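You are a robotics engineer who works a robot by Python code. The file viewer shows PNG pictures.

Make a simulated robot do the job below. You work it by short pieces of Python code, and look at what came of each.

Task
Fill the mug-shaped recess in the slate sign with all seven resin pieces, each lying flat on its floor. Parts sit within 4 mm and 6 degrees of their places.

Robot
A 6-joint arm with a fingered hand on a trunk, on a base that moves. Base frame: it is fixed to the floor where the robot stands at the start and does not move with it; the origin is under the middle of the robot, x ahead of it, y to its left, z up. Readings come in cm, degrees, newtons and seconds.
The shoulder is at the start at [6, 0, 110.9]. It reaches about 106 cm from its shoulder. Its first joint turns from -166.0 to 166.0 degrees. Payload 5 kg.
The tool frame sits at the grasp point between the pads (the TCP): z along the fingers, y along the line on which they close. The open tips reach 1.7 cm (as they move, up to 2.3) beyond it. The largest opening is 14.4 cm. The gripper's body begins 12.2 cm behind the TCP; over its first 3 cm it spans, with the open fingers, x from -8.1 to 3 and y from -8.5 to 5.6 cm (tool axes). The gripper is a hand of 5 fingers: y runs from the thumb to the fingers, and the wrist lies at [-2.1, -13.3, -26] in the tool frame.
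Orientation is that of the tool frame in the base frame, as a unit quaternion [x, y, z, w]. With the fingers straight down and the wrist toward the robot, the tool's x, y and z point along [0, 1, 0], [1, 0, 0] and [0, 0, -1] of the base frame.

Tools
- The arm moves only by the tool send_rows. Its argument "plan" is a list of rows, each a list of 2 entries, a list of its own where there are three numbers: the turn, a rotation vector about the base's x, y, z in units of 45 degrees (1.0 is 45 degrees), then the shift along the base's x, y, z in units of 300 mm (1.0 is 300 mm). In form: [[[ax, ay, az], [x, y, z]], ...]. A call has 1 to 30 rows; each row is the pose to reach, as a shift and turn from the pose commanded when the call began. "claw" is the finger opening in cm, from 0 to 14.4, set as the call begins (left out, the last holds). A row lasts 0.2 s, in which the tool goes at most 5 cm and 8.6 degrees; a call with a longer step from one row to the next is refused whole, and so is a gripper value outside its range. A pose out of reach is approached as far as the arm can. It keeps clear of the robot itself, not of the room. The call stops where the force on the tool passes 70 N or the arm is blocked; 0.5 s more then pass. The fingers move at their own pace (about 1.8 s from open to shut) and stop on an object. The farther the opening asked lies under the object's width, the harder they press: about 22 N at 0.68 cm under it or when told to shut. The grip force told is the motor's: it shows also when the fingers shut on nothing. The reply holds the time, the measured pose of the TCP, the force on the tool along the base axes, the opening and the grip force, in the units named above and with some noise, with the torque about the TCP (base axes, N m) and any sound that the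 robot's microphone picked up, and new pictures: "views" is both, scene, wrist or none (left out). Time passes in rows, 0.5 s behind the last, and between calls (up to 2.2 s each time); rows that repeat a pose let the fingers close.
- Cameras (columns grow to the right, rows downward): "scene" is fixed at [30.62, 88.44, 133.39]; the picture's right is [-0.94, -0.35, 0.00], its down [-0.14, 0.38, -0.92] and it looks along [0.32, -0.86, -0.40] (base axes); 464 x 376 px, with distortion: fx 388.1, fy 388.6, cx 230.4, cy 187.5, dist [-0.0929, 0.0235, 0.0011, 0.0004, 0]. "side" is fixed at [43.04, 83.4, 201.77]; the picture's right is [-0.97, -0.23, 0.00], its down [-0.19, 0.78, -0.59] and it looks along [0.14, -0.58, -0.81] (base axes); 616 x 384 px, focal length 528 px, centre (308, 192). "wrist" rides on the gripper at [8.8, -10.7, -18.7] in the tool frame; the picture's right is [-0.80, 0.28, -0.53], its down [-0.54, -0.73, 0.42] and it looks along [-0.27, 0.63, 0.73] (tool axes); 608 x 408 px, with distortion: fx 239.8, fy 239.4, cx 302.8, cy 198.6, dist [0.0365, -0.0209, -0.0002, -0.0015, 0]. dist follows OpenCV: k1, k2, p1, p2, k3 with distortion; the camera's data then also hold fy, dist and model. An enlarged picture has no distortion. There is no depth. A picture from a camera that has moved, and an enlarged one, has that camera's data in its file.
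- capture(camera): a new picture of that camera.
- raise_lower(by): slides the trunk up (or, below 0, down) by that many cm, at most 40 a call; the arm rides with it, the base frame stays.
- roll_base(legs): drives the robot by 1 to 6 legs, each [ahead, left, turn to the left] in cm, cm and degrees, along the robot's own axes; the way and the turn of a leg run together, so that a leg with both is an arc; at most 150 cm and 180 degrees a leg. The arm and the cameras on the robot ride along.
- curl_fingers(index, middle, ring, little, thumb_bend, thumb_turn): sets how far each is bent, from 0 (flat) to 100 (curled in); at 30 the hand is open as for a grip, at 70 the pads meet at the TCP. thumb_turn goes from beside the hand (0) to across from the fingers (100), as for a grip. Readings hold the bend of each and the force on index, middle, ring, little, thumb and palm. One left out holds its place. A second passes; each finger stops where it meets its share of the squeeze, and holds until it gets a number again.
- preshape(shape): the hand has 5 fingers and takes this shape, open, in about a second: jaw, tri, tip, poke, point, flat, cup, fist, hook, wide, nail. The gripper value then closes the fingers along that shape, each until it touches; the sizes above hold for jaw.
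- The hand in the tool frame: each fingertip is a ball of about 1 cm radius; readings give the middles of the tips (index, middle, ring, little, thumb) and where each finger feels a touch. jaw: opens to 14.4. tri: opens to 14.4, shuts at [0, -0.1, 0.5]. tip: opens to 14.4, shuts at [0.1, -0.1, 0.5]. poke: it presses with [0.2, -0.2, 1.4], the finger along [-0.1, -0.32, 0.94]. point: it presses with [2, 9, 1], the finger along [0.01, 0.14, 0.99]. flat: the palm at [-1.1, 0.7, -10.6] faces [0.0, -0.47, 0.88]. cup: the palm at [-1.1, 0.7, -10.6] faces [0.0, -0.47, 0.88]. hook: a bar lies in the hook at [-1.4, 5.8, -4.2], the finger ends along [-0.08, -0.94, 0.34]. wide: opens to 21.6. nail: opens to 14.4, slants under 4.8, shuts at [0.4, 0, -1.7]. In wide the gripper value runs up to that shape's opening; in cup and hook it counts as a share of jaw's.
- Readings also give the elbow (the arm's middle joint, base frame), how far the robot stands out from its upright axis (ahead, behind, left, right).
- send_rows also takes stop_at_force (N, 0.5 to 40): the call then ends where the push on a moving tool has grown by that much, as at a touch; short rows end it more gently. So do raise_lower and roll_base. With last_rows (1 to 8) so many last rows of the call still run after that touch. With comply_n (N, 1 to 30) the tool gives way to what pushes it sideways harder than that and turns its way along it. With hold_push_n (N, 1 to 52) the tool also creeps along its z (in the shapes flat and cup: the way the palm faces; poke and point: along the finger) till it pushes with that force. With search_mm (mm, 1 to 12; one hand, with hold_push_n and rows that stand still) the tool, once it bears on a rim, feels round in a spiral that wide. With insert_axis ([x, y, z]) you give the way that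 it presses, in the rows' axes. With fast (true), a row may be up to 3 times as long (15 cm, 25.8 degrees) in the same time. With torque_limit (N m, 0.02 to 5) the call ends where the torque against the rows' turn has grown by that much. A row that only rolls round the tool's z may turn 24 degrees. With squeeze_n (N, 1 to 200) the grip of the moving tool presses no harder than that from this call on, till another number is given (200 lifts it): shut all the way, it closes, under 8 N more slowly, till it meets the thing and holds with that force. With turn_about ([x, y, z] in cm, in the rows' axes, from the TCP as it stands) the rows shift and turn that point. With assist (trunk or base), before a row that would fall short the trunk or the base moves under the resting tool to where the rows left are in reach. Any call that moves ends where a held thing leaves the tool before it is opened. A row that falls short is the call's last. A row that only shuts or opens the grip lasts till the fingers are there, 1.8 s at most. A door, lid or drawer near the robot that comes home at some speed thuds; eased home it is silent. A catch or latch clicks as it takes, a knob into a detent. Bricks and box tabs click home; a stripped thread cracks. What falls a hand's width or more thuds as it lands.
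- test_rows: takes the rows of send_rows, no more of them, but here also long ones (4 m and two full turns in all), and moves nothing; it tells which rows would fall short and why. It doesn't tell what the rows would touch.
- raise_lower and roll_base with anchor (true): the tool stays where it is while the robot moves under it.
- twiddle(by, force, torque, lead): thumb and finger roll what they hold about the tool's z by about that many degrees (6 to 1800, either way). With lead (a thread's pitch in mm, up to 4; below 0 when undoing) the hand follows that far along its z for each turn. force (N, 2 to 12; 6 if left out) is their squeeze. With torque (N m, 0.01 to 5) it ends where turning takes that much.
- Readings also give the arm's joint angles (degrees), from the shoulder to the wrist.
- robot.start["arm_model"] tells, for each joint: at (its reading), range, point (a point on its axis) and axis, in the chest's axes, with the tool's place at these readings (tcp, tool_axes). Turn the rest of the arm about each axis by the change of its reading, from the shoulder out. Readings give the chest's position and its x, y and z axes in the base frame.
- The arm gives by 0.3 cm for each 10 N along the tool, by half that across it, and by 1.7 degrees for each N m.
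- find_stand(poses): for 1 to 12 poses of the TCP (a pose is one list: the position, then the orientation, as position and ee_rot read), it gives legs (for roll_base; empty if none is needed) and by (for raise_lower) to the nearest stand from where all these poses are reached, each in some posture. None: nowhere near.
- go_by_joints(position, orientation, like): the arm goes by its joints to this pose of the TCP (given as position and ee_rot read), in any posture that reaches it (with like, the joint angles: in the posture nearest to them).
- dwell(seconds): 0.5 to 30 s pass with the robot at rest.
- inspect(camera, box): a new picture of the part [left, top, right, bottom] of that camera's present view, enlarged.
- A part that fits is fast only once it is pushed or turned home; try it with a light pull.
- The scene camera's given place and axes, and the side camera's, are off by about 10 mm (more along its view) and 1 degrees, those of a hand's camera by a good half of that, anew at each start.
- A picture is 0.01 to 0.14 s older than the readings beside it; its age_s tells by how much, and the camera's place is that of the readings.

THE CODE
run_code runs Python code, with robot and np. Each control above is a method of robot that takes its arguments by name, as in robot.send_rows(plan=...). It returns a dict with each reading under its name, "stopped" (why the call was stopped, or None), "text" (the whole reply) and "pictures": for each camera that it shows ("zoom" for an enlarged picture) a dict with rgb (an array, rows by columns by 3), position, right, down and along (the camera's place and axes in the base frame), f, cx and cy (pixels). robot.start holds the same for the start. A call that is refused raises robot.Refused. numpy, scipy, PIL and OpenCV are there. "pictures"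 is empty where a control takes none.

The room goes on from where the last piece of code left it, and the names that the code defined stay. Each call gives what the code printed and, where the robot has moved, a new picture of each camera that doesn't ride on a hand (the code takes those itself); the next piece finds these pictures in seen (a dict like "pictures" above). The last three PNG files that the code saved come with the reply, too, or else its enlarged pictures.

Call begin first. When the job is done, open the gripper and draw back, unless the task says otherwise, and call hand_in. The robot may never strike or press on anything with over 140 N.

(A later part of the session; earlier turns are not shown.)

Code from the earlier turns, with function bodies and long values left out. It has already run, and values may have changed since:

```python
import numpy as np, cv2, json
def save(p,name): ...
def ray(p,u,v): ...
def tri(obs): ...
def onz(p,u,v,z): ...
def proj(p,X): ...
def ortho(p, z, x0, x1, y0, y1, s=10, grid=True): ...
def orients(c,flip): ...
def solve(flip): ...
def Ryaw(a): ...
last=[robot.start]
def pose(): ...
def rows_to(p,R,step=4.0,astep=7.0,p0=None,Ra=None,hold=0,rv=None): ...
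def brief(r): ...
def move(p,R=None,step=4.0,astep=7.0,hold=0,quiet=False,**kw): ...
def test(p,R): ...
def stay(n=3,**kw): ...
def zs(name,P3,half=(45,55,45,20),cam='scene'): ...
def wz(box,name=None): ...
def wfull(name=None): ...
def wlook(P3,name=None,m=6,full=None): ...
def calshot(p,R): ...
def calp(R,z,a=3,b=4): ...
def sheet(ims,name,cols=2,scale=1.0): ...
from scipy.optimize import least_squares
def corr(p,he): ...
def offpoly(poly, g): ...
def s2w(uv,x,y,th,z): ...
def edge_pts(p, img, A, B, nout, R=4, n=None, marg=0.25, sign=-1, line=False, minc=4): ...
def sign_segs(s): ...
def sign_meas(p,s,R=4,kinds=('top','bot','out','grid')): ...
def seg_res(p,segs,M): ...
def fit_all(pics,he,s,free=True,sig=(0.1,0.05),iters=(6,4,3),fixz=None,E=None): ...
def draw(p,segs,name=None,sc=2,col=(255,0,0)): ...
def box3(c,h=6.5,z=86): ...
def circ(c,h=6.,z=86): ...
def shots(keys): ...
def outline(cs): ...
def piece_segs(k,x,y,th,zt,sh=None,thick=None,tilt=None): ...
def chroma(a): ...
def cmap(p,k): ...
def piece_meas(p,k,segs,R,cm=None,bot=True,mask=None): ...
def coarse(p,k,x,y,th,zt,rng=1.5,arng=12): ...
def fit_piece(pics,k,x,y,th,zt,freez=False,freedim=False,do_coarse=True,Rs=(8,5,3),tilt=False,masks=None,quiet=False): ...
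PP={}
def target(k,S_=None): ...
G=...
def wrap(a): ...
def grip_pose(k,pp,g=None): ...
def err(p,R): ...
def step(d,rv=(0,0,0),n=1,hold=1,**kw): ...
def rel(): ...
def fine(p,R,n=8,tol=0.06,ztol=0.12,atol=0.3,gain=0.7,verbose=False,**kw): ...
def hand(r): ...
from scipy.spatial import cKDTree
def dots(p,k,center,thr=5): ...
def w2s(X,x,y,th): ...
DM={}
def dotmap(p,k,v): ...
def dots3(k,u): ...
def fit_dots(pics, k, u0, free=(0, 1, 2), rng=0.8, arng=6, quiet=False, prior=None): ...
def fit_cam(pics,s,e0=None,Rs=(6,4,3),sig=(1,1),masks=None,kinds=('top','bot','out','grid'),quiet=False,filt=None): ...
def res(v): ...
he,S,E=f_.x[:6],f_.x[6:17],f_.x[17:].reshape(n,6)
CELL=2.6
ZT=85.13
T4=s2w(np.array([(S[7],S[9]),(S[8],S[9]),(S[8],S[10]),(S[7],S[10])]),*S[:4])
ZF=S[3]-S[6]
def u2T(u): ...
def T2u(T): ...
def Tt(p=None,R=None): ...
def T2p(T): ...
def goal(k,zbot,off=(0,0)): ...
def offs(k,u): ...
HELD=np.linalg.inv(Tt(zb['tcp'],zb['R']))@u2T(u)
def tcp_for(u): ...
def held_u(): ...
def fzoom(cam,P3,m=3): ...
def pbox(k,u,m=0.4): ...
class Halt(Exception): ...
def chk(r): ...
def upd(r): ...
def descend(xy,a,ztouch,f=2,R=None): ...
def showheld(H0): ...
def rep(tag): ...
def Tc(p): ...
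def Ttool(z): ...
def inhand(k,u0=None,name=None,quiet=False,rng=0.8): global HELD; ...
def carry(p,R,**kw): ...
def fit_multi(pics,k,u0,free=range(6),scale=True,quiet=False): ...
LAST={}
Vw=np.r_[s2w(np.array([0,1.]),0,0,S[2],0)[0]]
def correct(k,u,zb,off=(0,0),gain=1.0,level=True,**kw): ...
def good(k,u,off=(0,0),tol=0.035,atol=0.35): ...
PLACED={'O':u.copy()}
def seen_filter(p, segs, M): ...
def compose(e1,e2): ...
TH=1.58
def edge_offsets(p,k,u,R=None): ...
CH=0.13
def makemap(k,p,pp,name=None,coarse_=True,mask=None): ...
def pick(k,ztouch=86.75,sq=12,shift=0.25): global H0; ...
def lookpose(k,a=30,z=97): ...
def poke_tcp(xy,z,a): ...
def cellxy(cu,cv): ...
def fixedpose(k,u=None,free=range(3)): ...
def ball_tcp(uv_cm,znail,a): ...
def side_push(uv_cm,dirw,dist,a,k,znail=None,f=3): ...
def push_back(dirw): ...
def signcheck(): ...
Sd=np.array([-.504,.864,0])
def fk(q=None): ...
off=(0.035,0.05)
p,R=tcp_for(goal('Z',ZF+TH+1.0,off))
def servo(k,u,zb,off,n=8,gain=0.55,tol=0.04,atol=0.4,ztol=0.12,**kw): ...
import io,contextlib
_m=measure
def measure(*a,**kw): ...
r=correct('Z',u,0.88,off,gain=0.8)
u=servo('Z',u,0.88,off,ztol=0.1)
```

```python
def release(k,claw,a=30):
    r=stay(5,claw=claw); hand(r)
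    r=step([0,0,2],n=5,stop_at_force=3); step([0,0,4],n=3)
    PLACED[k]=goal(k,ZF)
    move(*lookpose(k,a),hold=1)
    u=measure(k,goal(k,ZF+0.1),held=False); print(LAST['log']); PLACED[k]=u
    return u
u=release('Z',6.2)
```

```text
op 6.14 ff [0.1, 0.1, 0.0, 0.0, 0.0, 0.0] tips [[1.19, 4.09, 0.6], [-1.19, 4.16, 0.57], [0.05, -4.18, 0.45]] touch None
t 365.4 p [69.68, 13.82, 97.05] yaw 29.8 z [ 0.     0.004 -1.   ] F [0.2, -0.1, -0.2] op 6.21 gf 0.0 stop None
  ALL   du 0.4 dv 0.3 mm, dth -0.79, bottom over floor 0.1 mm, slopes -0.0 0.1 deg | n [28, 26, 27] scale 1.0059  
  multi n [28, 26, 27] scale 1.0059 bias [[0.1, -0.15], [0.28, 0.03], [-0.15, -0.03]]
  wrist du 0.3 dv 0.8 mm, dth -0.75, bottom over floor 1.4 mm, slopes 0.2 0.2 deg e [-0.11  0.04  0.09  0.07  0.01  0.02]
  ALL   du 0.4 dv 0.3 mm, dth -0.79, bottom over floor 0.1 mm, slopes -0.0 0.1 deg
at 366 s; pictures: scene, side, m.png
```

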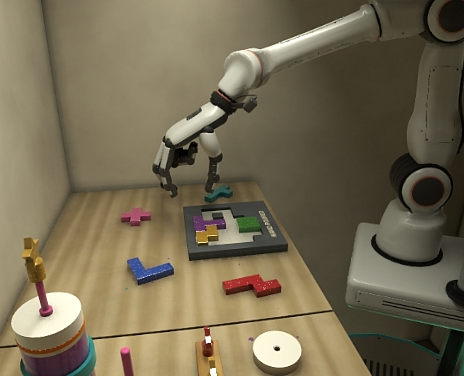

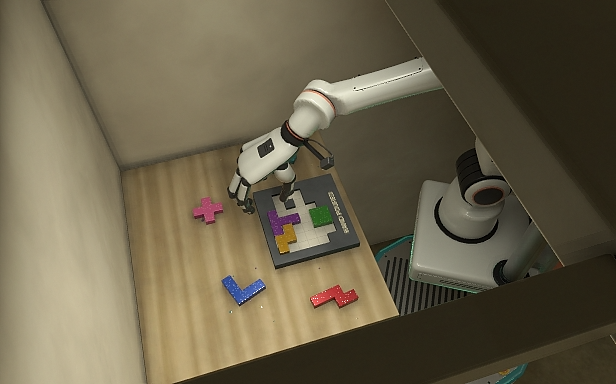

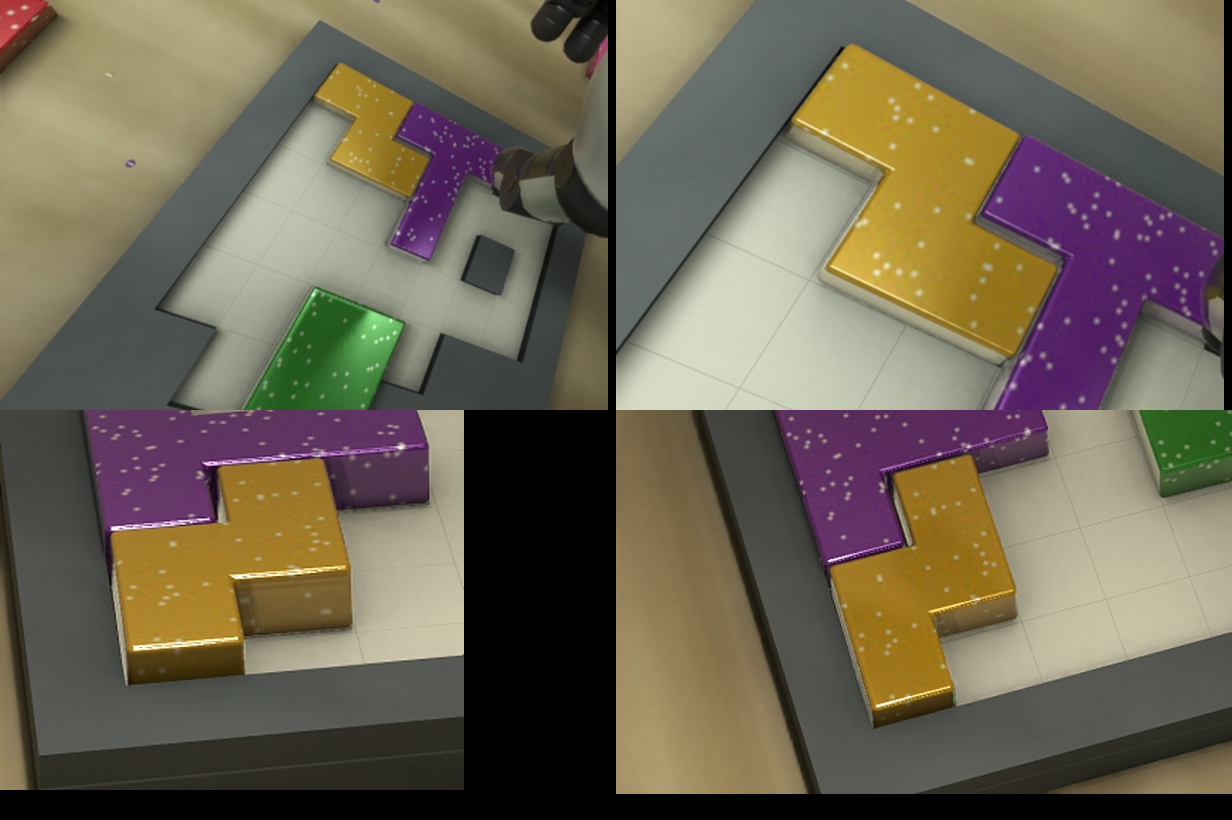

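```python
DM['Z']=DM['Z']*1.0059
def push_back(dirw,b=0.5):
    step(-dirw*b,n=3,hold=1); step([0,0,ZF+TH+1.42+1.2-pose()[0][2]],n=4,hold=0)
upd(robot.preshape(shape='poke')); stay(5)
side_push((1.5*CELL,2*CELL+1.8),-Vw,1.3,30,'Z',f=2.5); fixedpose('Z'); push_back(-Vw); fixedpose('Z')
side_push((2.65*CELL,4*CELL-1.3),Vw,1.1,30,'O',f=2.5); fixedpose('O'); push_back(Vw,0.45)
step([0,0,5],n=3); move([68,8,99],Ryaw(20))
for k in 'OTZ': fixedpose(k)
```

```text
fine 3 [-0.063 -0.045 -0.131] [ 0.04 -0.16  0.  ]
[-0.2, -0.3, 0.1] [0.4, 0.0, 0.1, 0.1, 0.1, 0.0] [[0.63, 0.4, 1.43], None, None, None, None] stopped in row 14:
  Z du 0.6 dv -0.6 mm, dth -0.08, bottom over floor 0.1 mm, slopes -0.0 0.1 deg
  Z du 0.5 dv -0.6 mm, dth -0.04, bottom over floor 0.1 mm, slopes -0.0 0.1 deg
fine 2 [-0.069  0.014  0.039] [-0.1   0.06  0.  ]
[2.4, -0.3, -0.3] [2.6, 0.0, 0.0, 0.1, 0.1, 0.0] [[0.32, -0.57, 0.46], None, None, None, None] stopped in row 18:
  O du 0.5 dv 0.9 mm, dth -0.01, bottom over floor 0.0 mm, slopes 0.0 0.0 deg
t 394.1 p [67.8, 7.91, 98.58] yaw 20.1 z [-0.011 -0.005 -1.   ] F [0.6, -0.8, 0.1] op 0.0 gf 0.1 stop None
  O du 0.0 dv 0.7 mm, dth 0.10, bottom over floor 0.0 mm, slopes 0.0 0.0 deg
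  T du 0.1 dv -0.7 mm, dth 0.02, bottom over floor 0.0 mm, slopes 0.0 0.0 deg
  Z du 0.5 dv -0.6 mm, dth -0.04, bottom over floor 0.1 mm, slopes -0.0 0.1 deg
at 394 s; pictures: scene, side, 737_zoom.png, 738_zoom.png, 739_zoom.png
```

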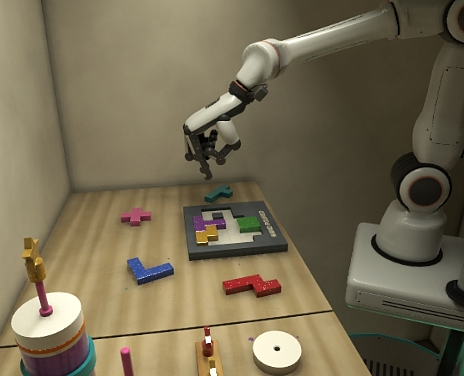

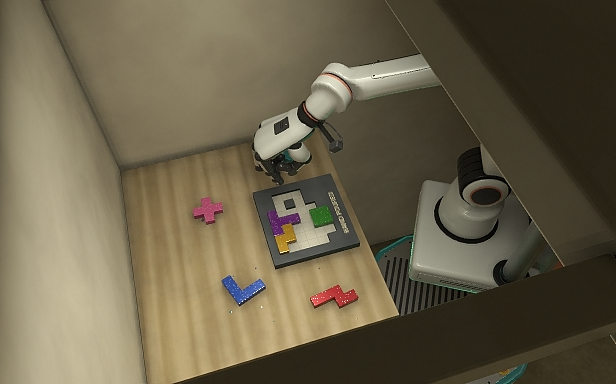

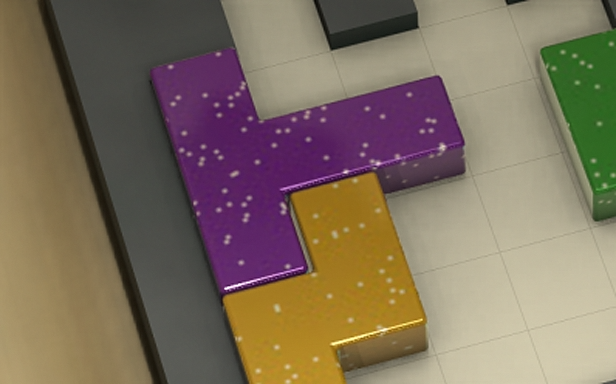

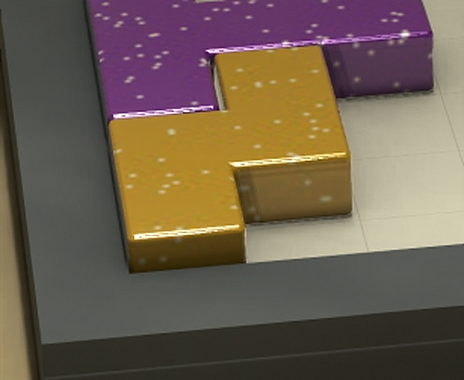

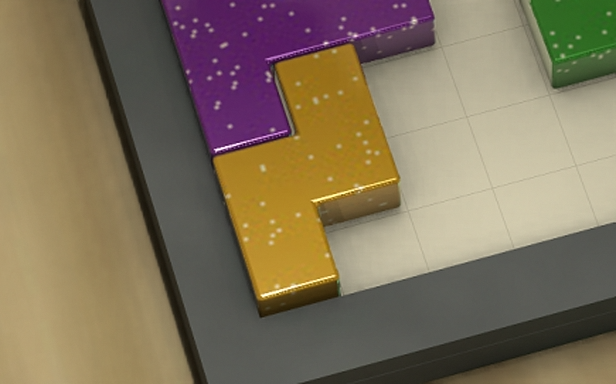

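```python
upd(robot.preshape(shape='tri')); stay(4,claw=10)
move([68,-3,98],Ryaw(-8),hold=0); move([68,-9,98],Ryaw(-8),step=1,hold=2,stop_at_force=4)
upd(robot.dwell(seconds=0.5)); F=corr(wfull('f.png'),he)
zy=corr(wlook(pbox('Y',np.r_[PP['Y'],ZT+TH],0.8),full=F,m=3),he)
v,im=makemap('Y',zy,PP['Y'],'a.png'); PP['Y']=v[:3]
def eo(p,k,pp):
    uu=fit_dots([p],k,np.r_[pp,ZT+TH],free=range(4)); uu[3]-=CH
    print([(int(o[5][0]),int(o[5][1]),round(float(o[1]),2),round(float(o[2])*10,2)) for o in edge_offsets(p,k,uu)])
eo(zy,'Y',PP['Y'])
```

```text
t 398.3 p [68.08, -2.8, 98.04] yaw -8.1 z [ 0.007  0.004 -1.   ] F [0.0, 0.0, 0.7] op 9.96 gf 0.1 stop None
t 401.4 p [67.92, -9.26, 98.18] yaw -8.0 z [-0.003 -0.003 -1.   ] F [0.2, 0.8, 0.5] op 9.96 gf 0.0 stop None
Y [ 72.059  -8.773 170.407  86.664   0.085   1.58    0.      0.   ] n 90 med 0.34
Y 34 dots
Y dots [ 72.059  -8.773 170.407  86.794   0.      0.   ] n [34] of 34 med 0.00
[(0, -1, -0.37, -0.18), (1, 0, 0.47, 0.12), (0, -1, -0.29, 0.0), (1, 0, 0.38, -0.03), (0, 1, 0.21, -0.14), (1, 0, 0.47, 0.04), (0, 1, 0.04, -0.44), (-1, 0, -0.55, 0.08)]
at 402 s; pictures: scene, side, f.png, a.png
```

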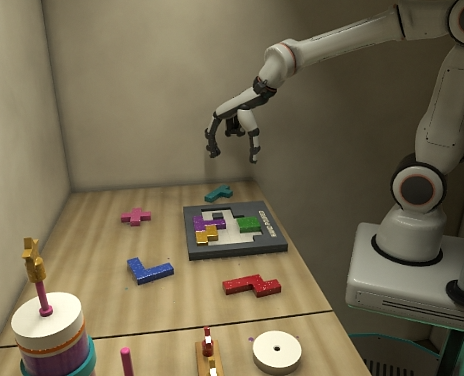

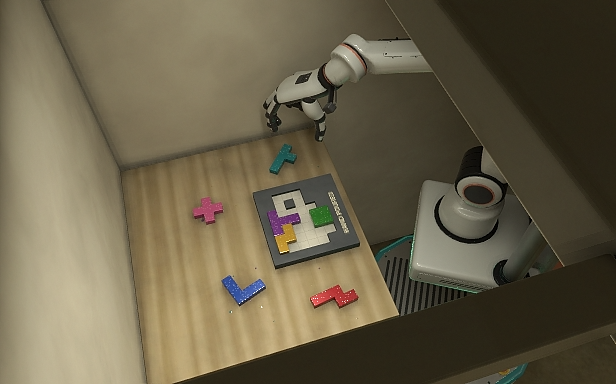

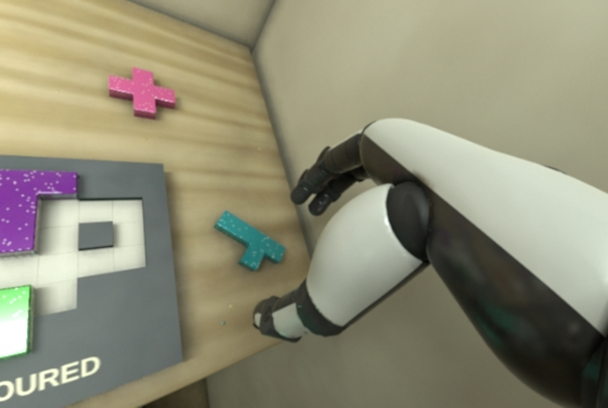

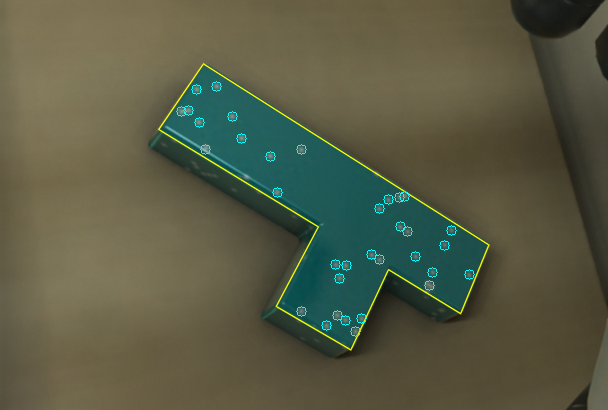

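```python
G['Y']=((1,2.62),180,2,'tri')
stay(4,claw=6.8)
xy,a=grip_pose('Y',PP['Y']); print(np.r_[xy,0]@Sd)
move([*xy,ZT+7],Ryaw(a),step=1,astep=2,hold=2,stop_at_force=4); print(last[0]['joint angles'])
u=pick('Y',shift=0.25)
zs('c.png',[*u[:2],ZT+2],half=(30,30,30,18));
```

```text
-43.95693251513971
t 406.8 p [71.15, -9.05, 91.96] yaw -9.4 z [-0.001  0.002 -1.   ] F [0.3, -0.3, 0.2] op 6.77 gf 0.0 stop None
[7.6, -5.5, 0.0, 124.8, -9.6, 27.5, -3.1]
t 407.5 p [71.65, -9.44, 89.3] yaw -10.0 z [-0.003  0.    -1.   ] F [0.5, -0.1, -0.7] op 6.78 gf 0.1 stop None
fine 7 [-0.055  0.047 -0.08 ] [-0.07  0.09  0.06]
t 414.9 p [71.26, -9.44, 86.73] yaw -9.7 z [ 0.002  0.001 -1.   ] F [-0.5, 0.6, 0.0] op 6.81 gf 0.0 stop stopped in row 11: the force on the tool changed by as much as was asked; the commanded pose now lies on the row's line, as far along as the tool got
  op 6.81 ff [0.1, 0.1, 0.0, 0.1, 0.0, 0.0] tips [[1.19, 4.4, 0.65], [-1.27, 4.43, 0.51], [-0.02, -4.59, 0.4]] touch None
t 417.6 p [71.27, -9.44, 86.72] yaw -9.7 z [ 0.002  0.001 -1.   ] F [0.3, 0.0, 0.8] op 4.78 gf 12.4 stop None
  op 4.78 ff [5.8, 5.6, 0.0, 0.0, 11.3, 0.0] tips [[1.19, 3.2, 0.52], [-1.24, 3.31, 0.4], [0.01, -3.45, 0.45]] touch [[1.22, 2.46, 0.5], [-1.17, 2.51, 0.53], None, None, [0.03, -2.69, 0.42]]
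Y dots [ 72.106  -8.787 170.403  86.762  -0.007   0.004] n [26] of 34 med 0.06
   held [ 0.823  0.604 -0.079] rot [0. 0. 0.] op 4.78 gf 12.4 [5.8, 5.6, 0.0, 0.0, 11.3, 0.0]
Y dots [ 72.217  -8.768 170.452  87.661  -0.005   0.012] n [26] of 34 med 0.06
   held [ 0.82   0.605 -0.082] rot [ 0.09  0.34 -0.02] op 4.78 gf 12.0 [5.7, 5.5, 0.1, 0.1, 11.1, 0.0]
   held [ 0.821  0.606 -0.078] rot [ 0.14  0.32 -0.  ] op 4.78 gf 12.2 [5.7, 5.5, 0.0, 0.1, 11.2, 0.1]
  op 4.78 ff [5.7, 5.5, 0.0, 0.1, 11.2, 0.1] tips [[1.19, 3.2, 0.52], [-1.24, 3.31, 0.4], [0.01, -3.45, 0.45]] touch [[1.16, 2.47, 0.45], [-1.21, 2.45, 0.54], None, None, [0.03, -2.6, 0.41]]
at 420 s; pictures: scene, side, a.png, c.png
```

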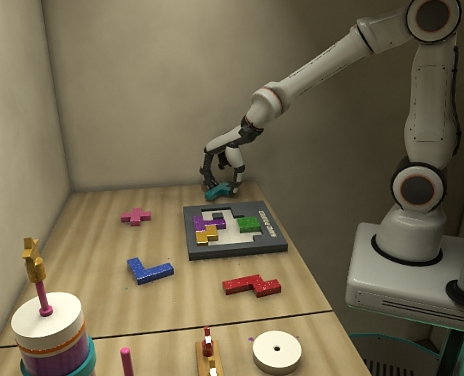

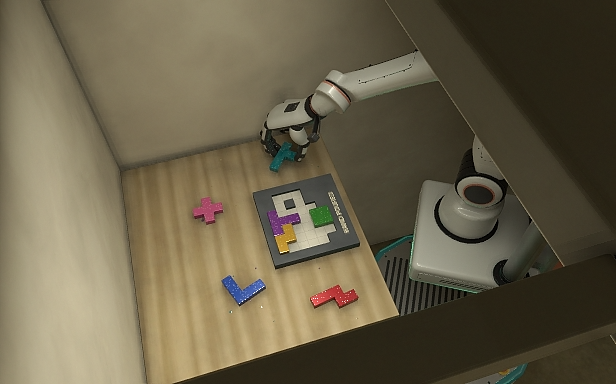

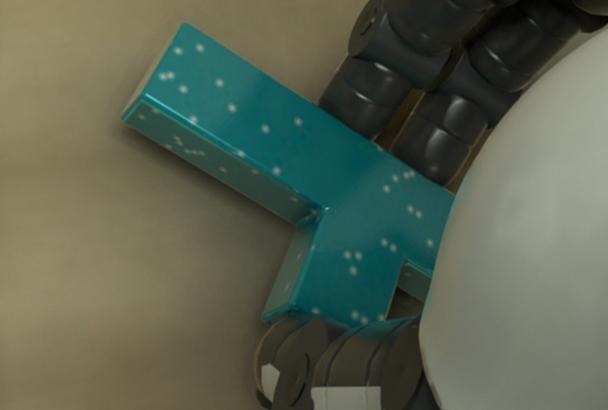

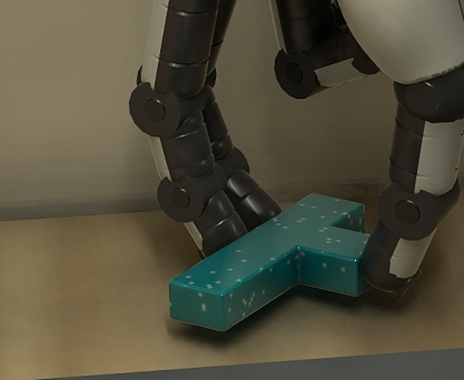

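```python
step([0,0,3.4],n=5)
off=(0.05,-0.065)
p,R=tcp_for(goal('Y',ZF+TH+1.2,off))
carry([68,17,p[2]],Ryaw(-5)); carry([66,20,p[2]],Ryaw(55)); hand(last[0])
carry(p,R,hold=2); hand(last[0])
u=measure('Y')
u=servo('Y',u,1.85,off,n=2,gain=0.7); u=servo('Y',u,1.85,off)
```

```text
t 425.9 p [67.98, 17.12, 90.69] yaw -4.6 z [ 0.005  0.007 -1.   ] F [-0.3, 0.4, -1.3] op 4.77 gf 11.9 stop None
t 430.4 p [66.13, 19.87, 91.01] yaw 54.5 z [ 0.  0. -1.] F [-0.8, 0.4, -1.2] op 4.76 gf 11.4 stop None
  op 4.76 ff [5.3, 6.2, 0.0, 0.1, 11.5, 0.0] tips [[1.36, 3.2, 0.46], [-1.35, 3.19, 0.5], [0.13, -3.54, 0.35]] touch [[1.22, 2.44, 0.51], [-1.24, 2.35, 0.51], None, None, [0.15, -2.68, 0.36]]
t 435.3 p [60.08, 16.59, 90.63] yaw 120.4 z [ 0.008  0.01  -1.   ] F [0.3, -0.4, -0.3] op 4.69 gf 12.0 stop None
  op 4.69 ff [6.0, 5.2, 0.0, 0.1, 11.3, 0.0] tips [[1.29, 3.22, 0.56], [-1.35, 3.19, 0.5], [0.04, -3.45, 0.37]] touch [[1.23, 2.41, 0.59], [-1.29, 2.36, 0.53], None, None, [0.03, -2.65, 0.31]]
  ALL   du 0.9 dv 1.2 mm, dth 0.32, bottom over floor 25.8 mm, slopes 1.8 0.9 deg | n [18, 7, 10] scale 0.9924  
move [ 1.   0.8 -5.3] [-0.62  1.23 -0.22] F [0.1, 0.3, -1.4] ff [6.2, 5.1, 0.1, 0.1, 11.3, 0.1] 
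  ALL   du 0.6 dv -0.0 mm, dth 0.25, bottom over floor 21.7 mm, slopes 0.5 0.0 deg | n [20, 7, 10] scale 0.9942  
move [ 0.3  0.2 -2.3] [-0.02  0.34 -0.18] F [0.4, -1.2, -0.4] ff [6.2, 5.1, 0.0, 0.0, 11.2, 0.0] 
  ALL   du 0.0 dv -0.3 mm, dth 0.23, bottom over floor 20.1 mm, slopes 0.4 0.1 deg | n [20, 6, 10] scale 0.9946  
move [ 0.3 -0.2 -0.9] [-0.05  0.25 -0.13] F [0.1, 0.0, -1.1] ff [6.2, 5.2, 0.0, 0.0, 11.2, 0.1] 
  ALL   du 0.8 dv 0.2 mm, dth 0.19, bottom over floor 18.8 mm, slopes -0.2 -0.1 deg | n [21, 6, 10] scale 0.9939  
move [ 0.3  0.4 -0.2] [ 0.06 -0.1  -0.1 ] F [0.1, 0.6, -1.0] ff [6.4, 4.5, 0.0, 0.1, 10.9, 0.0] 
  ALL   du 0.0 dv -1.0 mm, dth -1.42, bottom over floor 17.6 mm, slopes -1.4 -0.3 deg | n [25, 6, 9] scale 1.0019  
move [-0.  -0.2  0.6] [ 0.16 -0.76  0.78] F [0.2, 0.2, 0.4] ff [6.2, 4.8, 0.0, 0.1, 11.1, 0.0] 
  ALL   du 0.4 dv -1.2 mm, dth 0.16, bottom over floor 17.4 mm, slopes -0.6 -0.4 deg | n [24, 6, 11] scale 1.0010  
move [-0.2 -0.2  0.7] [ 0.22 -0.35 -0.09] F [0.5, 0.1, -1.0] ff [6.1, 5.0, 0.0, 0.0, 11.2, 0.0] 
  ALL   du 0.2 dv -1.6 mm, dth 0.39, bottom over floor 18.3 mm, slopes -0.2 0.2 deg | n [21, 6, 12] scale 0.9940  
move [-0.3 -0.5  0.1] [-0.1  -0.13 -0.21] F [-0.5, 0.4, 0.0] ff [6.2, 5.0, 0.0, 0.1, 11.2, 0.1] 
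  ALL   du 0.5 dv -0.6 mm, dth 0.22, bottom over floor 18.3 mm, slopes -0.5 0.0 deg | n [21, 7, 12] scale 0.9952
at 444 s; pictures: scene, side, m.png
```

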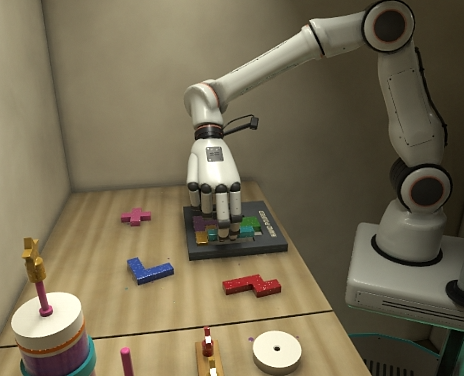

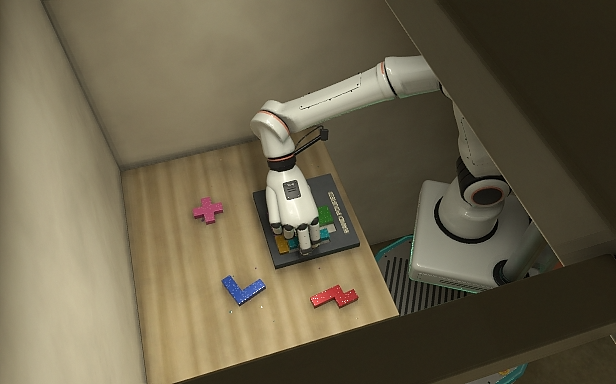

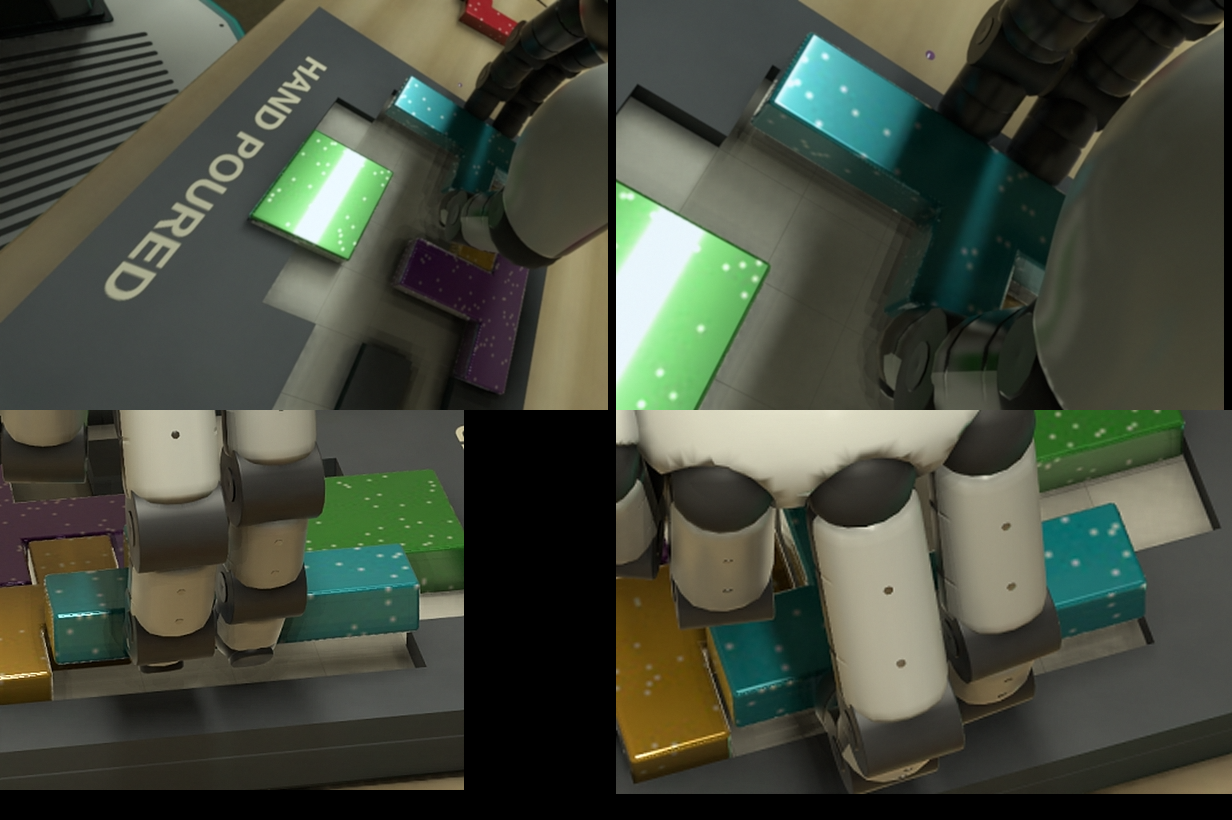

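```python
def fit_cam(pics,s,e0=None,Rs=(6,4,3),sig=(1,1),masks=None,kinds=('top','bot','out','grid'),quiet=False,filt=None,marks=()):
    e=np.zeros(6) if e0 is None else np.array(e0,float); segs=sign_segs(s); e00=e.copy()
    DD=[(i,k,dots(p,k,PLACED[k][[0,1,3]],4)) for i,p in enumerate(pics) for k in marks]; DD=[d for d in DD if len(d[2])>3]
    for it,R in enumerate(Rs):
        Ms=[sign_meas(corr(p,e),s,R,kinds) for p in pics]
        if filt: Ms=[filt(corr(p,e),segs,M) for p,M in zip(pics,Ms)]
        LM=[]
        for i,k,D in DD:
            X=dots3(k,PLACED[k]); q=proj(corr(pics[i],e),X); df=(D[:,None]-q[None]).reshape(-1,2); df=df[np.linalg.norm(df,axis=1)<(10,4,3)[it]]
            if len(df)<5: continue
            w=np.exp(-((df[:,None]-df[None])**2).sum(-1)/0.8**2).sum(1); dd,ii=cKDTree(D).query(q+df[w.argmax()]); ok=dd<1.2
            if ok.sum()>=6: LM.append((i,k,X[ok],D[ii[ok]]))
        def res(v):
            cp=[corr(p,v) for p in pics]
            r=np.concatenate([seg_res(p,segs,M) for p,M in zip(cp,Ms) if M]+[(proj(cp[i],X)-m).ravel() for i,k,X,m in LM]); c=R/8
            return np.r_[np.sign(r)*np.sqrt(np.log1p((r/c)**2))*c,(v-e00)[:3]/sig[0]*0.3,(v-e00)[3:]/sig[1]*0.3]
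        f=least_squares(res,e,x_scale='jac'); e=f.x
    LAST['lm']=[(i,k,len(m),np.median(proj(corr(pics[i],e),X)-m,0).round(2).tolist()) for i,k,X,m in LM]
    if not quiet: print('cam',e.round(3),'n',len(f.fun),'med %.2f'%np.median(abs(f.fun)))
    return e
def _m(k,u=None,pic=True,held=True,settle=True,rng=0.8,free=range(6)):
    global HELD
    if settle: upd(robot.dwell(seconds=0.5))
    u=held_u() if u is None else u; F=corr(wfull(),he)
    wide=wlook(T4,full=F,m=4); near=wlook(pbox(k,u),full=F,m=4)
    sc=fzoom('scene',pbox(k,u)); sd=fzoom('side',pbox(k,u))
    keep=PLACED.get(k); marks=[j for j in PLACED if j!=k]; PLACED[k]=u
    e=fit_cam([corr(wide,he),corr(near,he)],S,sig=(0.3,0.2),Rs=(5,3,2),quiet=True,filt=seen_filter,marks=marks); N_=corr(corr(near,he),e)
    if keep is None: PLACED.pop(k)
    else: PLACED[k]=keep
    LAST.update(wide=corr(corr(wide,he),e),near=N_,sc=sc,sd=sd,e=e)
    if pic: sheet([wide['rgb'],near['rgb'],sc['rgb'],sd['rgb']],'m.png')
    u1=fit_dots([N_],k,u,free=free,quiet=True,rng=rng)
    u2=fit_multi([N_,sc,sd],k,u1,free=free)
    print('  wrist',offs(k,u1),'e',e.round(2),LAST['lm']); print('  ALL  ',offs(k,u2))
    if held: HELD=np.linalg.inv(Tt())@u2T(u2)
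    LAST.update(u=u2[:6],scale=u2[6])
    return u2[:6]
def overlay(k,u,name='d.png'):
    sg=[s for s in piece_segs(k,u[0],u[1],u[2],u[3]-CH,thick=TH-2*CH,tilt=u[4:6])]
    sheet([draw(LAST[c],sg,sc=1.5) for c in ('sc','sd','near')],name)
for i in range(2): u=measure('Y'); print(LAST['log'])
overlay('Y',u)
```

```text
ALL   du 0.5 dv -0.7 mm, dth 0.10, bottom over floor 18.2 mm, slopes -0.6 -0.0 deg | n [21, 7, 12] scale 0.9956  
  multi n [21, 7, 12] scale 0.9956 bias [[0.27, 0.59], [0.93, 0.07], [0.76, -0.01]]
  wrist du 0.9 dv -0.3 mm, dth 0.21, bottom over floor 18.8 mm, slopes -0.4 -0.4 deg e [-0.18 -0.6   0.04  0.22 -0.05  0.02] [(0, 'O', 17, [0.55, 0.7]), (0, 'T', 22, [-0.13, 0.03]), (1, 'O', 8, [1.43, 1.53])]
  ALL   du 0.5 dv -0.7 mm, dth 0.10, bottom over floor 18.2 mm, slopes -0.6 -0.0 deg

  ALL   du 0.6 dv -0.7 mm, dth 0.17, bottom over floor 18.3 mm, slopes -0.4 -0.1 deg | n [21, 6, 12] scale 0.9970  
  multi n [21, 6, 12] scale 0.9970 bias [[0.18, 0.5], [0.88, -0.05], [0.65, 0.09]]
  wrist du 0.8 dv -0.5 mm, dth 0.24, bottom over floor 18.8 mm, slopes -0.5 -0.5 deg e [-0.18 -0.72  0.11  0.28 -0.04  0.04] [(0, 'O', 20, [0.36, 0.57]), (0, 'T', 22, [-0.17, 0.02]), (1, 'O', 8, [0.71, 1.36])]
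  ALL   du 0.6 dv -0.7 mm, dth 0.17, bottom over floor 18.3 mm, slopes -0.4 -0.1 deg
at 445 s; pictures: scene, side, m.png, d.png
```

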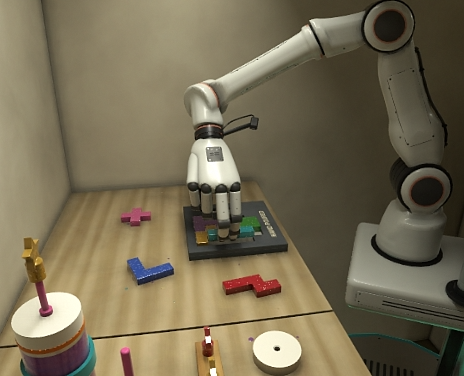

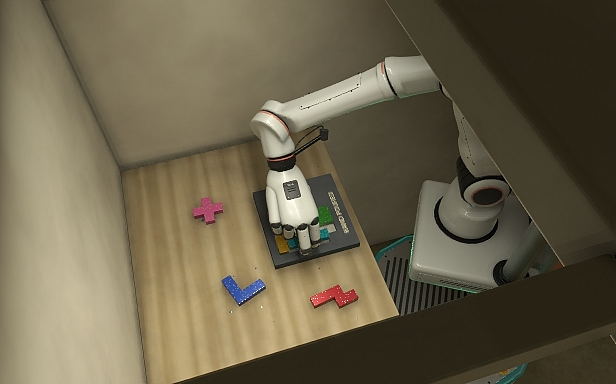

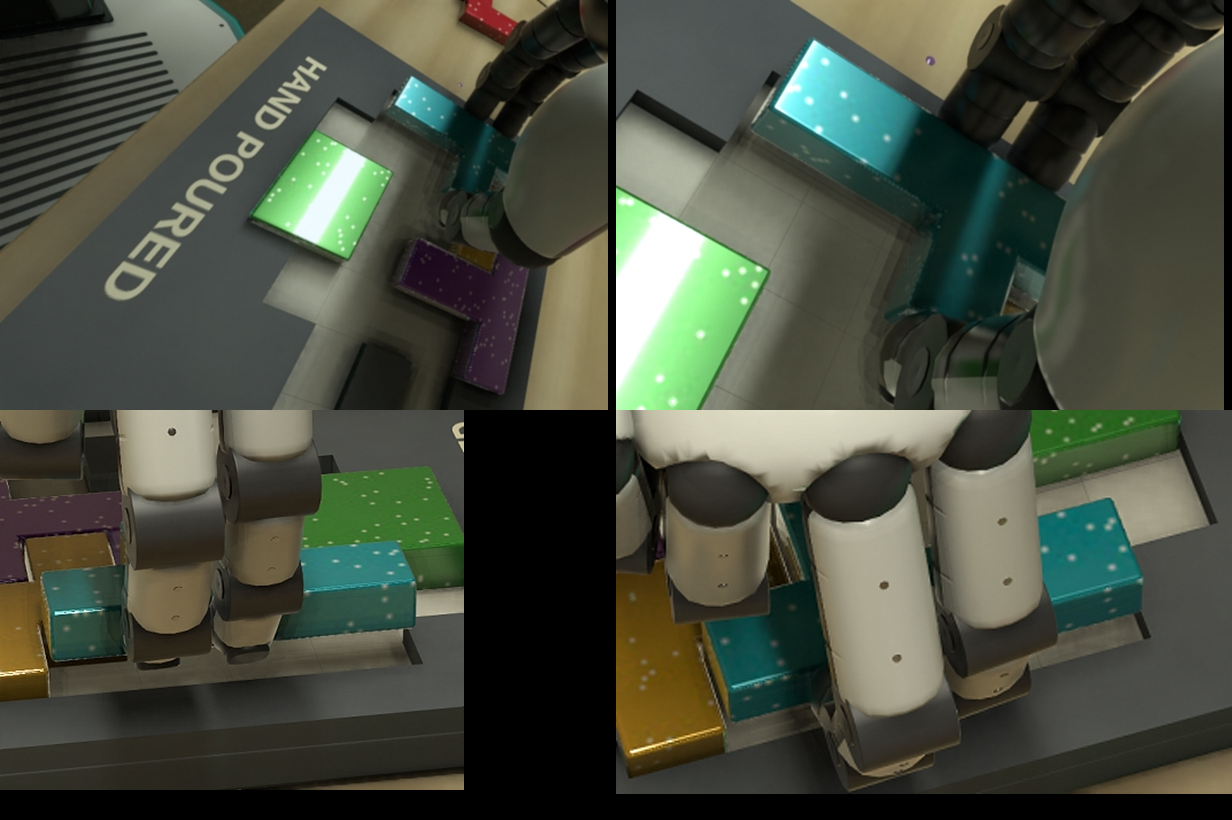

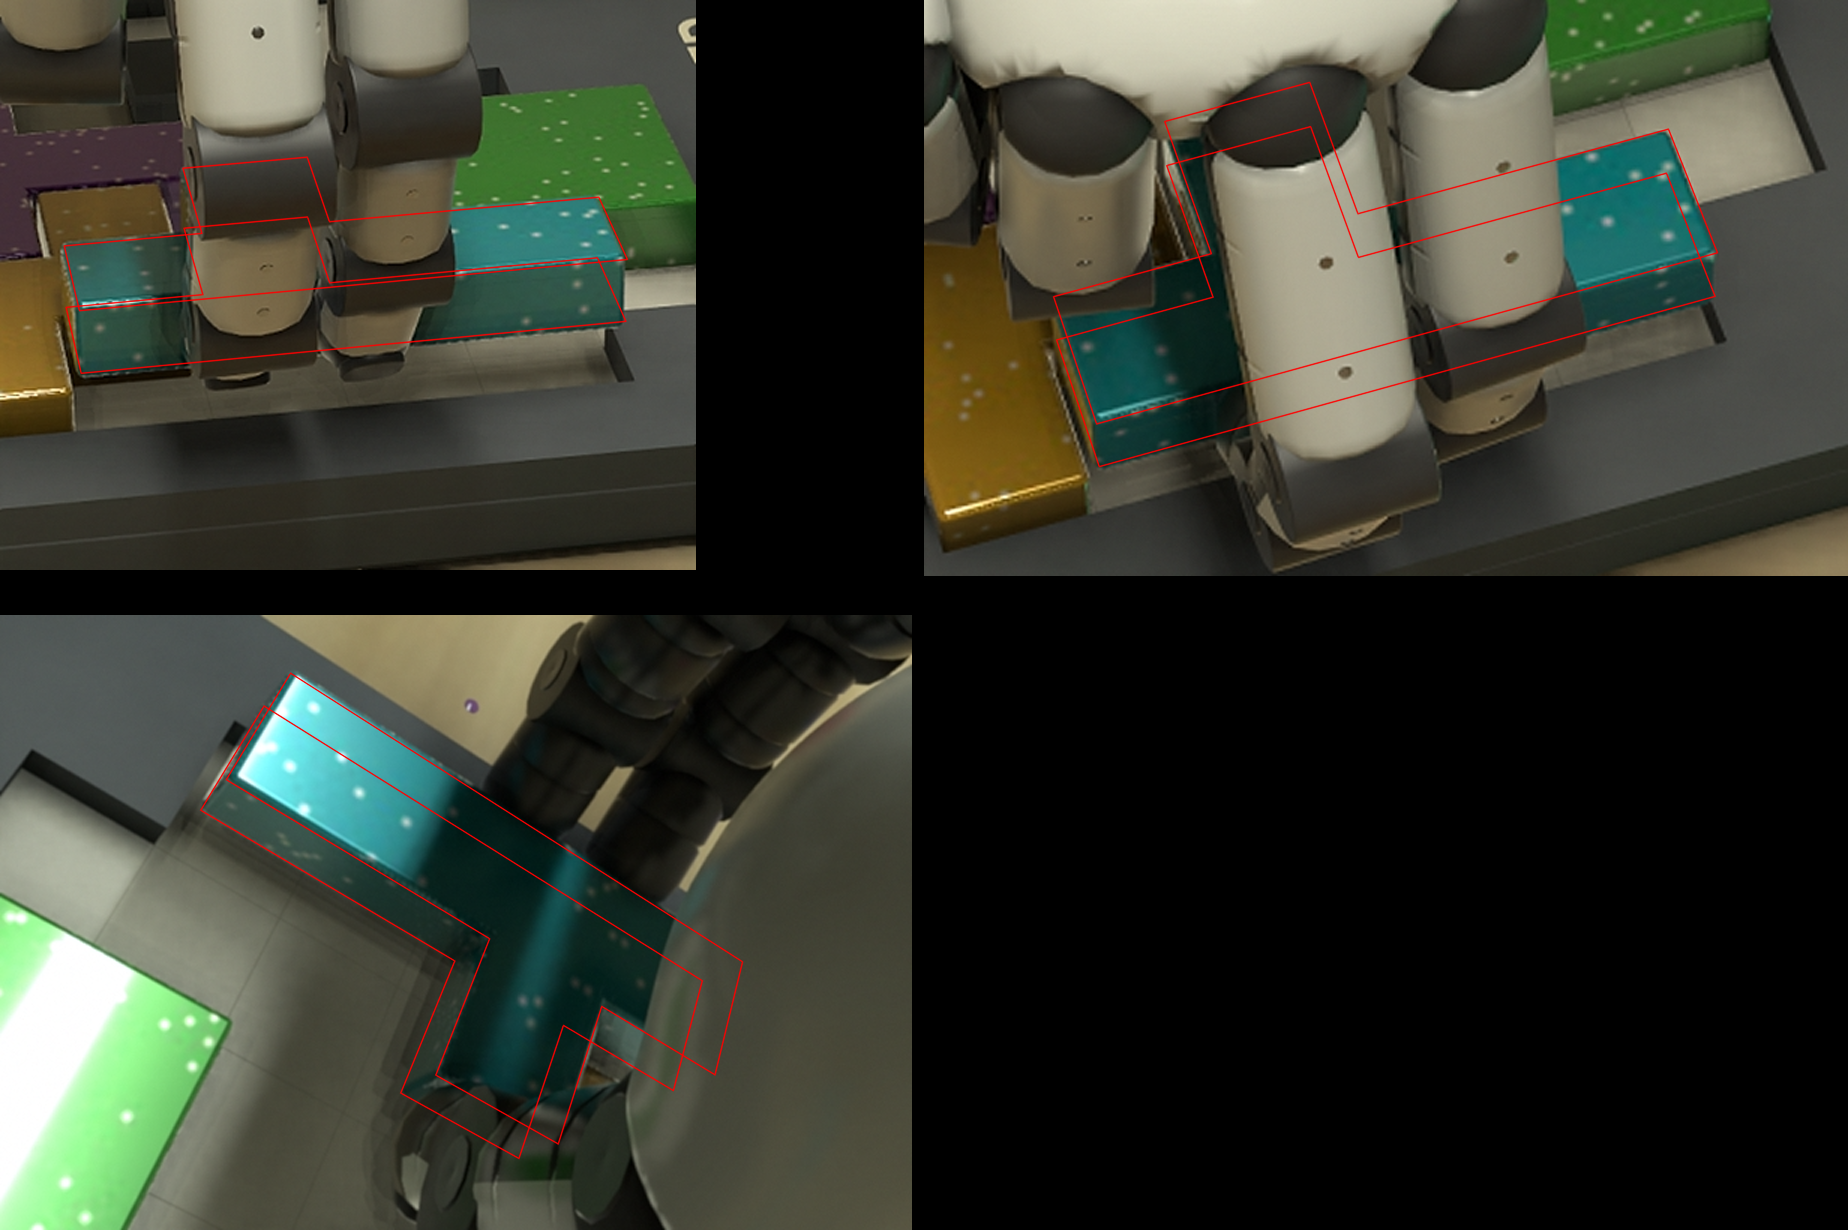

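```python
off=(0.05,-0.04)
r=step([0,0,-0.5],n=5,hold=0,stop_at_force=2.5); print(r['ft_force'],r['stopped']); u=measure('Y')
r=correct('Y',u,0.88,off,gain=0.8); u=measure('Y')
u=servo('Y',u,0.88,off,ztol=0.1); hand(last[0]); print(LAST['log'])
```

```text
[-0.3, 0.1, -0.8] None
  ALL   du 0.1 dv 0.0 mm, dth 0.18, bottom over floor 13.6 mm, slopes -0.5 -0.0 deg | n [22, 7, 12] scale 0.9973  
move [ 0.5 -0.1 -3.7] [ 0.01 -0.39 -0.14] F [0.3, -0.5, -0.5] ff [6.1, 5.7, 0.0, 0.0, 11.9, 0.0] 
  ALL   du 2.1 dv -0.5 mm, dth 0.69, bottom over floor 10.1 mm, slopes 0.5 0.8 deg | n [19, 7, 9] scale 0.9958  
move [-0.5  0.6 -0.8] [-0.45  0.3  -0.38] F [0.1, -0.2, -0.5] ff [6.2, 5.7, 0.1, 0.0, 11.9, 0.0] 
  ALL   du 0.4 dv 0.2 mm, dth 0.11, bottom over floor 10.2 mm, slopes 0.4 0.7 deg | n [19, 5, 10] scale 0.9945  
move [ 0.3  0.1 -0.8] [-0.36  0.21 -0.06] F [0.2, 0.4, -0.7] ff [6.2, 5.7, 0.0, 0.0, 11.9, 0.0] 
  ALL   du 0.3 dv -0.7 mm, dth -0.41, bottom over floor 9.2 mm, slopes 0.1 -0.2 deg | n [21, 6, 11] scale 0.9971  
move [-0.1 -0.2 -0.2] [0.11 0.07 0.22] F [-0.8, 1.7, -0.1] ff [6.1, 5.7, 0.0, 0.1, 11.9, 0.0] 
  ALL   du 0.3 dv -0.3 mm, dth -0.42, bottom over floor 8.3 mm, slopes -0.6 -1.1 deg | n [24, 6, 9] scale 1.0026  
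move [ 0.1 -0.   0.3] [ 0.61 -0.35  0.23] F [-0.3, -0.6, -0.2] ff [6.5, 4.8, 0.1, 0.0, 11.1, 0.0] 
  ALL   du 0.8 dv -0.5 mm, dth 0.12, bottom over floor 9.3 mm, slopes -0.5 -0.2 deg | n [23, 6, 12] scale 1.0000  
  op 4.55 ff [6.4, 4.7, 0.1, 0.0, 11.0, 0.0] tips [[1.22, 3.2, 0.48], [-1.21, 3.18, 0.49], [0.12, -3.49, 0.41]] touch [[1.11, 2.4, 0.49], [-1.22, 2.48, 0.53], None, None, [0.09, -2.66, 0.36]]
  multi n [23, 6, 12] scale 1.0000 bias [[0.3, 0.42], [1.61, 0.06], [1.44, 0.0]]
  wrist du 1.3 dv -0.1 mm, dth 0.23, bottom over floor 10.1 mm, slopes -0.5 -0.7 deg e [-0.1  -0.71  0.01  0.14 -0.07 -0.09] [(0, 'O', 21, [0.52, 0.56]), (0, 'T', 20, [-0.19, -0.04]), (1, 'O', 9, [1.21, 1.4])]
  ALL   du 0.8 dv -0.5 mm, dth 0.12, bottom over floor 9.3 mm, slopes -0.5 -0.2 deg
at 453 s; pictures: scene, side, m.png
```

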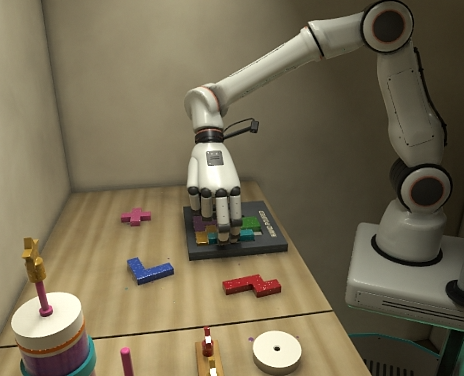

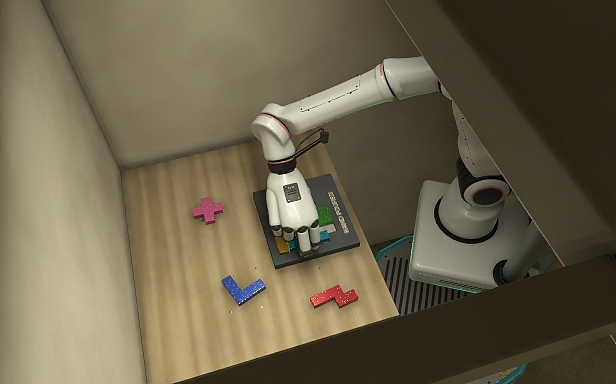

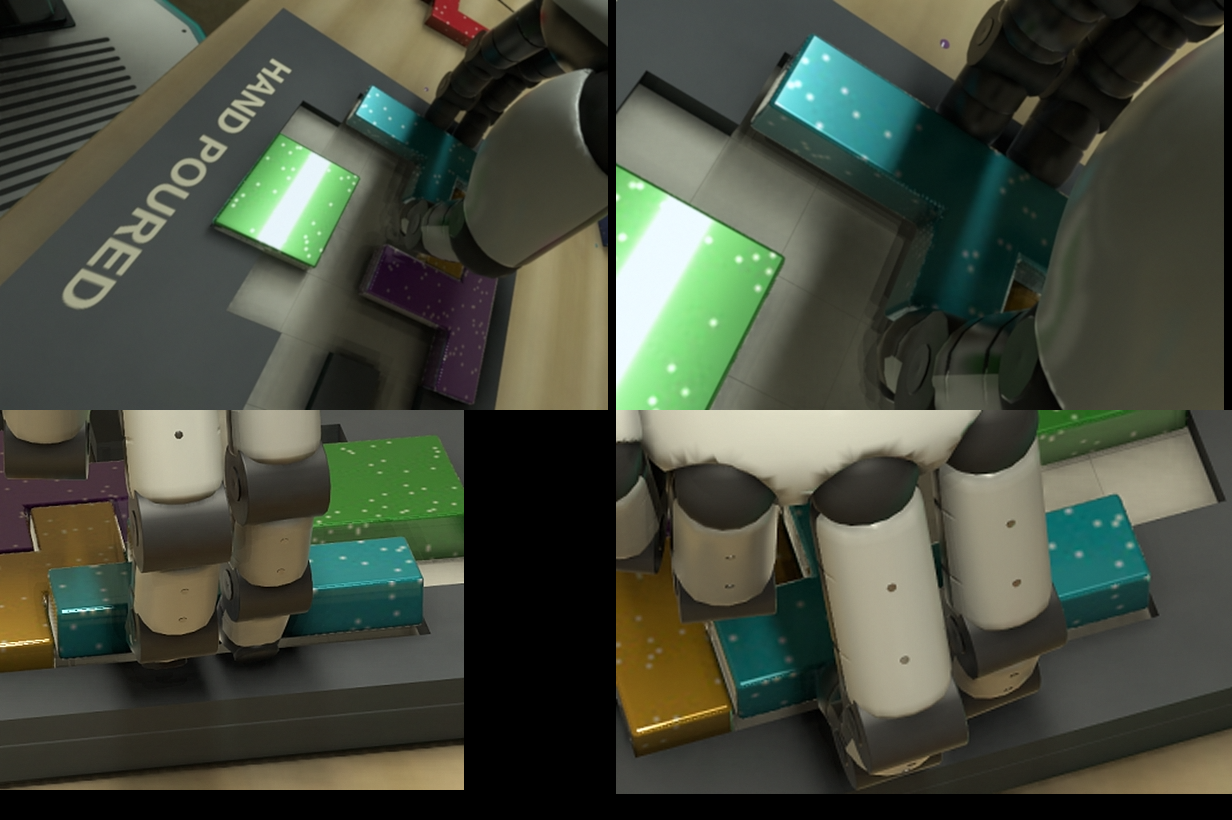

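```python
u=release('Y',5.9)
for k in 'OTZY': fixedpose(k)
overlay('Y',PLACED['Y'])
```

```text
op 5.82 ff [0.1, 0.0, 0.1, 0.0, 0.1, 0.0] tips [[1.31, 3.91, 0.49], [-1.25, 3.99, 0.62], [0.0, -4.17, 0.51]] touch None
t 460.5 p [64.4, 13.62, 97.05] yaw 29.7 z [ 0.005 -0.003 -1.   ] F [0.0, -0.2, 0.1] op 5.84 gf 0.1 stop None
  ALL   du 1.4 dv -1.3 mm, dth -0.57, bottom over floor 0.2 mm, slopes -0.1 0.1 deg | n [28, 25, 32] scale 1.0023  
  multi n [28, 25, 32] scale 1.0023 bias [[-0.07, -0.01], [0.02, -0.04], [-0.07, 0.04]]
  wrist du 1.4 dv -1.2 mm, dth -0.54, bottom over floor 0.5 mm, slopes -0.1 0.1 deg e [ 0.   -0.01  0.04  0.02 -0.01  0.09] [(0, 'O', 33, [-0.04, -0.1]), (0, 'T', 46, [-0.07, 0.03]), (0, 'Z', 28, [-0.1, -0.21]), (1, 'O', 12, [0.05, 0.24]), (1, 'T', 33, [0.05, 0.21]), (1, 'Z', 27, [-0.01, -0.24])]
  ALL   du 1.4 dv -1.3 mm, dth -0.57, bottom over floor 0.2 mm, slopes -0.1 0.1 deg

  O du 0.1 dv 0.7 mm, dth 0.10, bottom over floor 0.0 mm, slopes 0.0 0.0 deg
  T du 0.1 dv -0.7 mm, dth 0.02, bottom over floor 0.0 mm, slopes 0.0 0.0 deg
  Z du 0.6 dv -0.6 mm, dth -0.05, bottom over floor 0.1 mm, slopes -0.0 0.1 deg
  Y du 1.4 dv -1.3 mm, dth -0.57, bottom over floor 0.2 mm, slopes -0.1 0.1 deg
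at 461 s; pictures: scene, side, m.png, d.png
```

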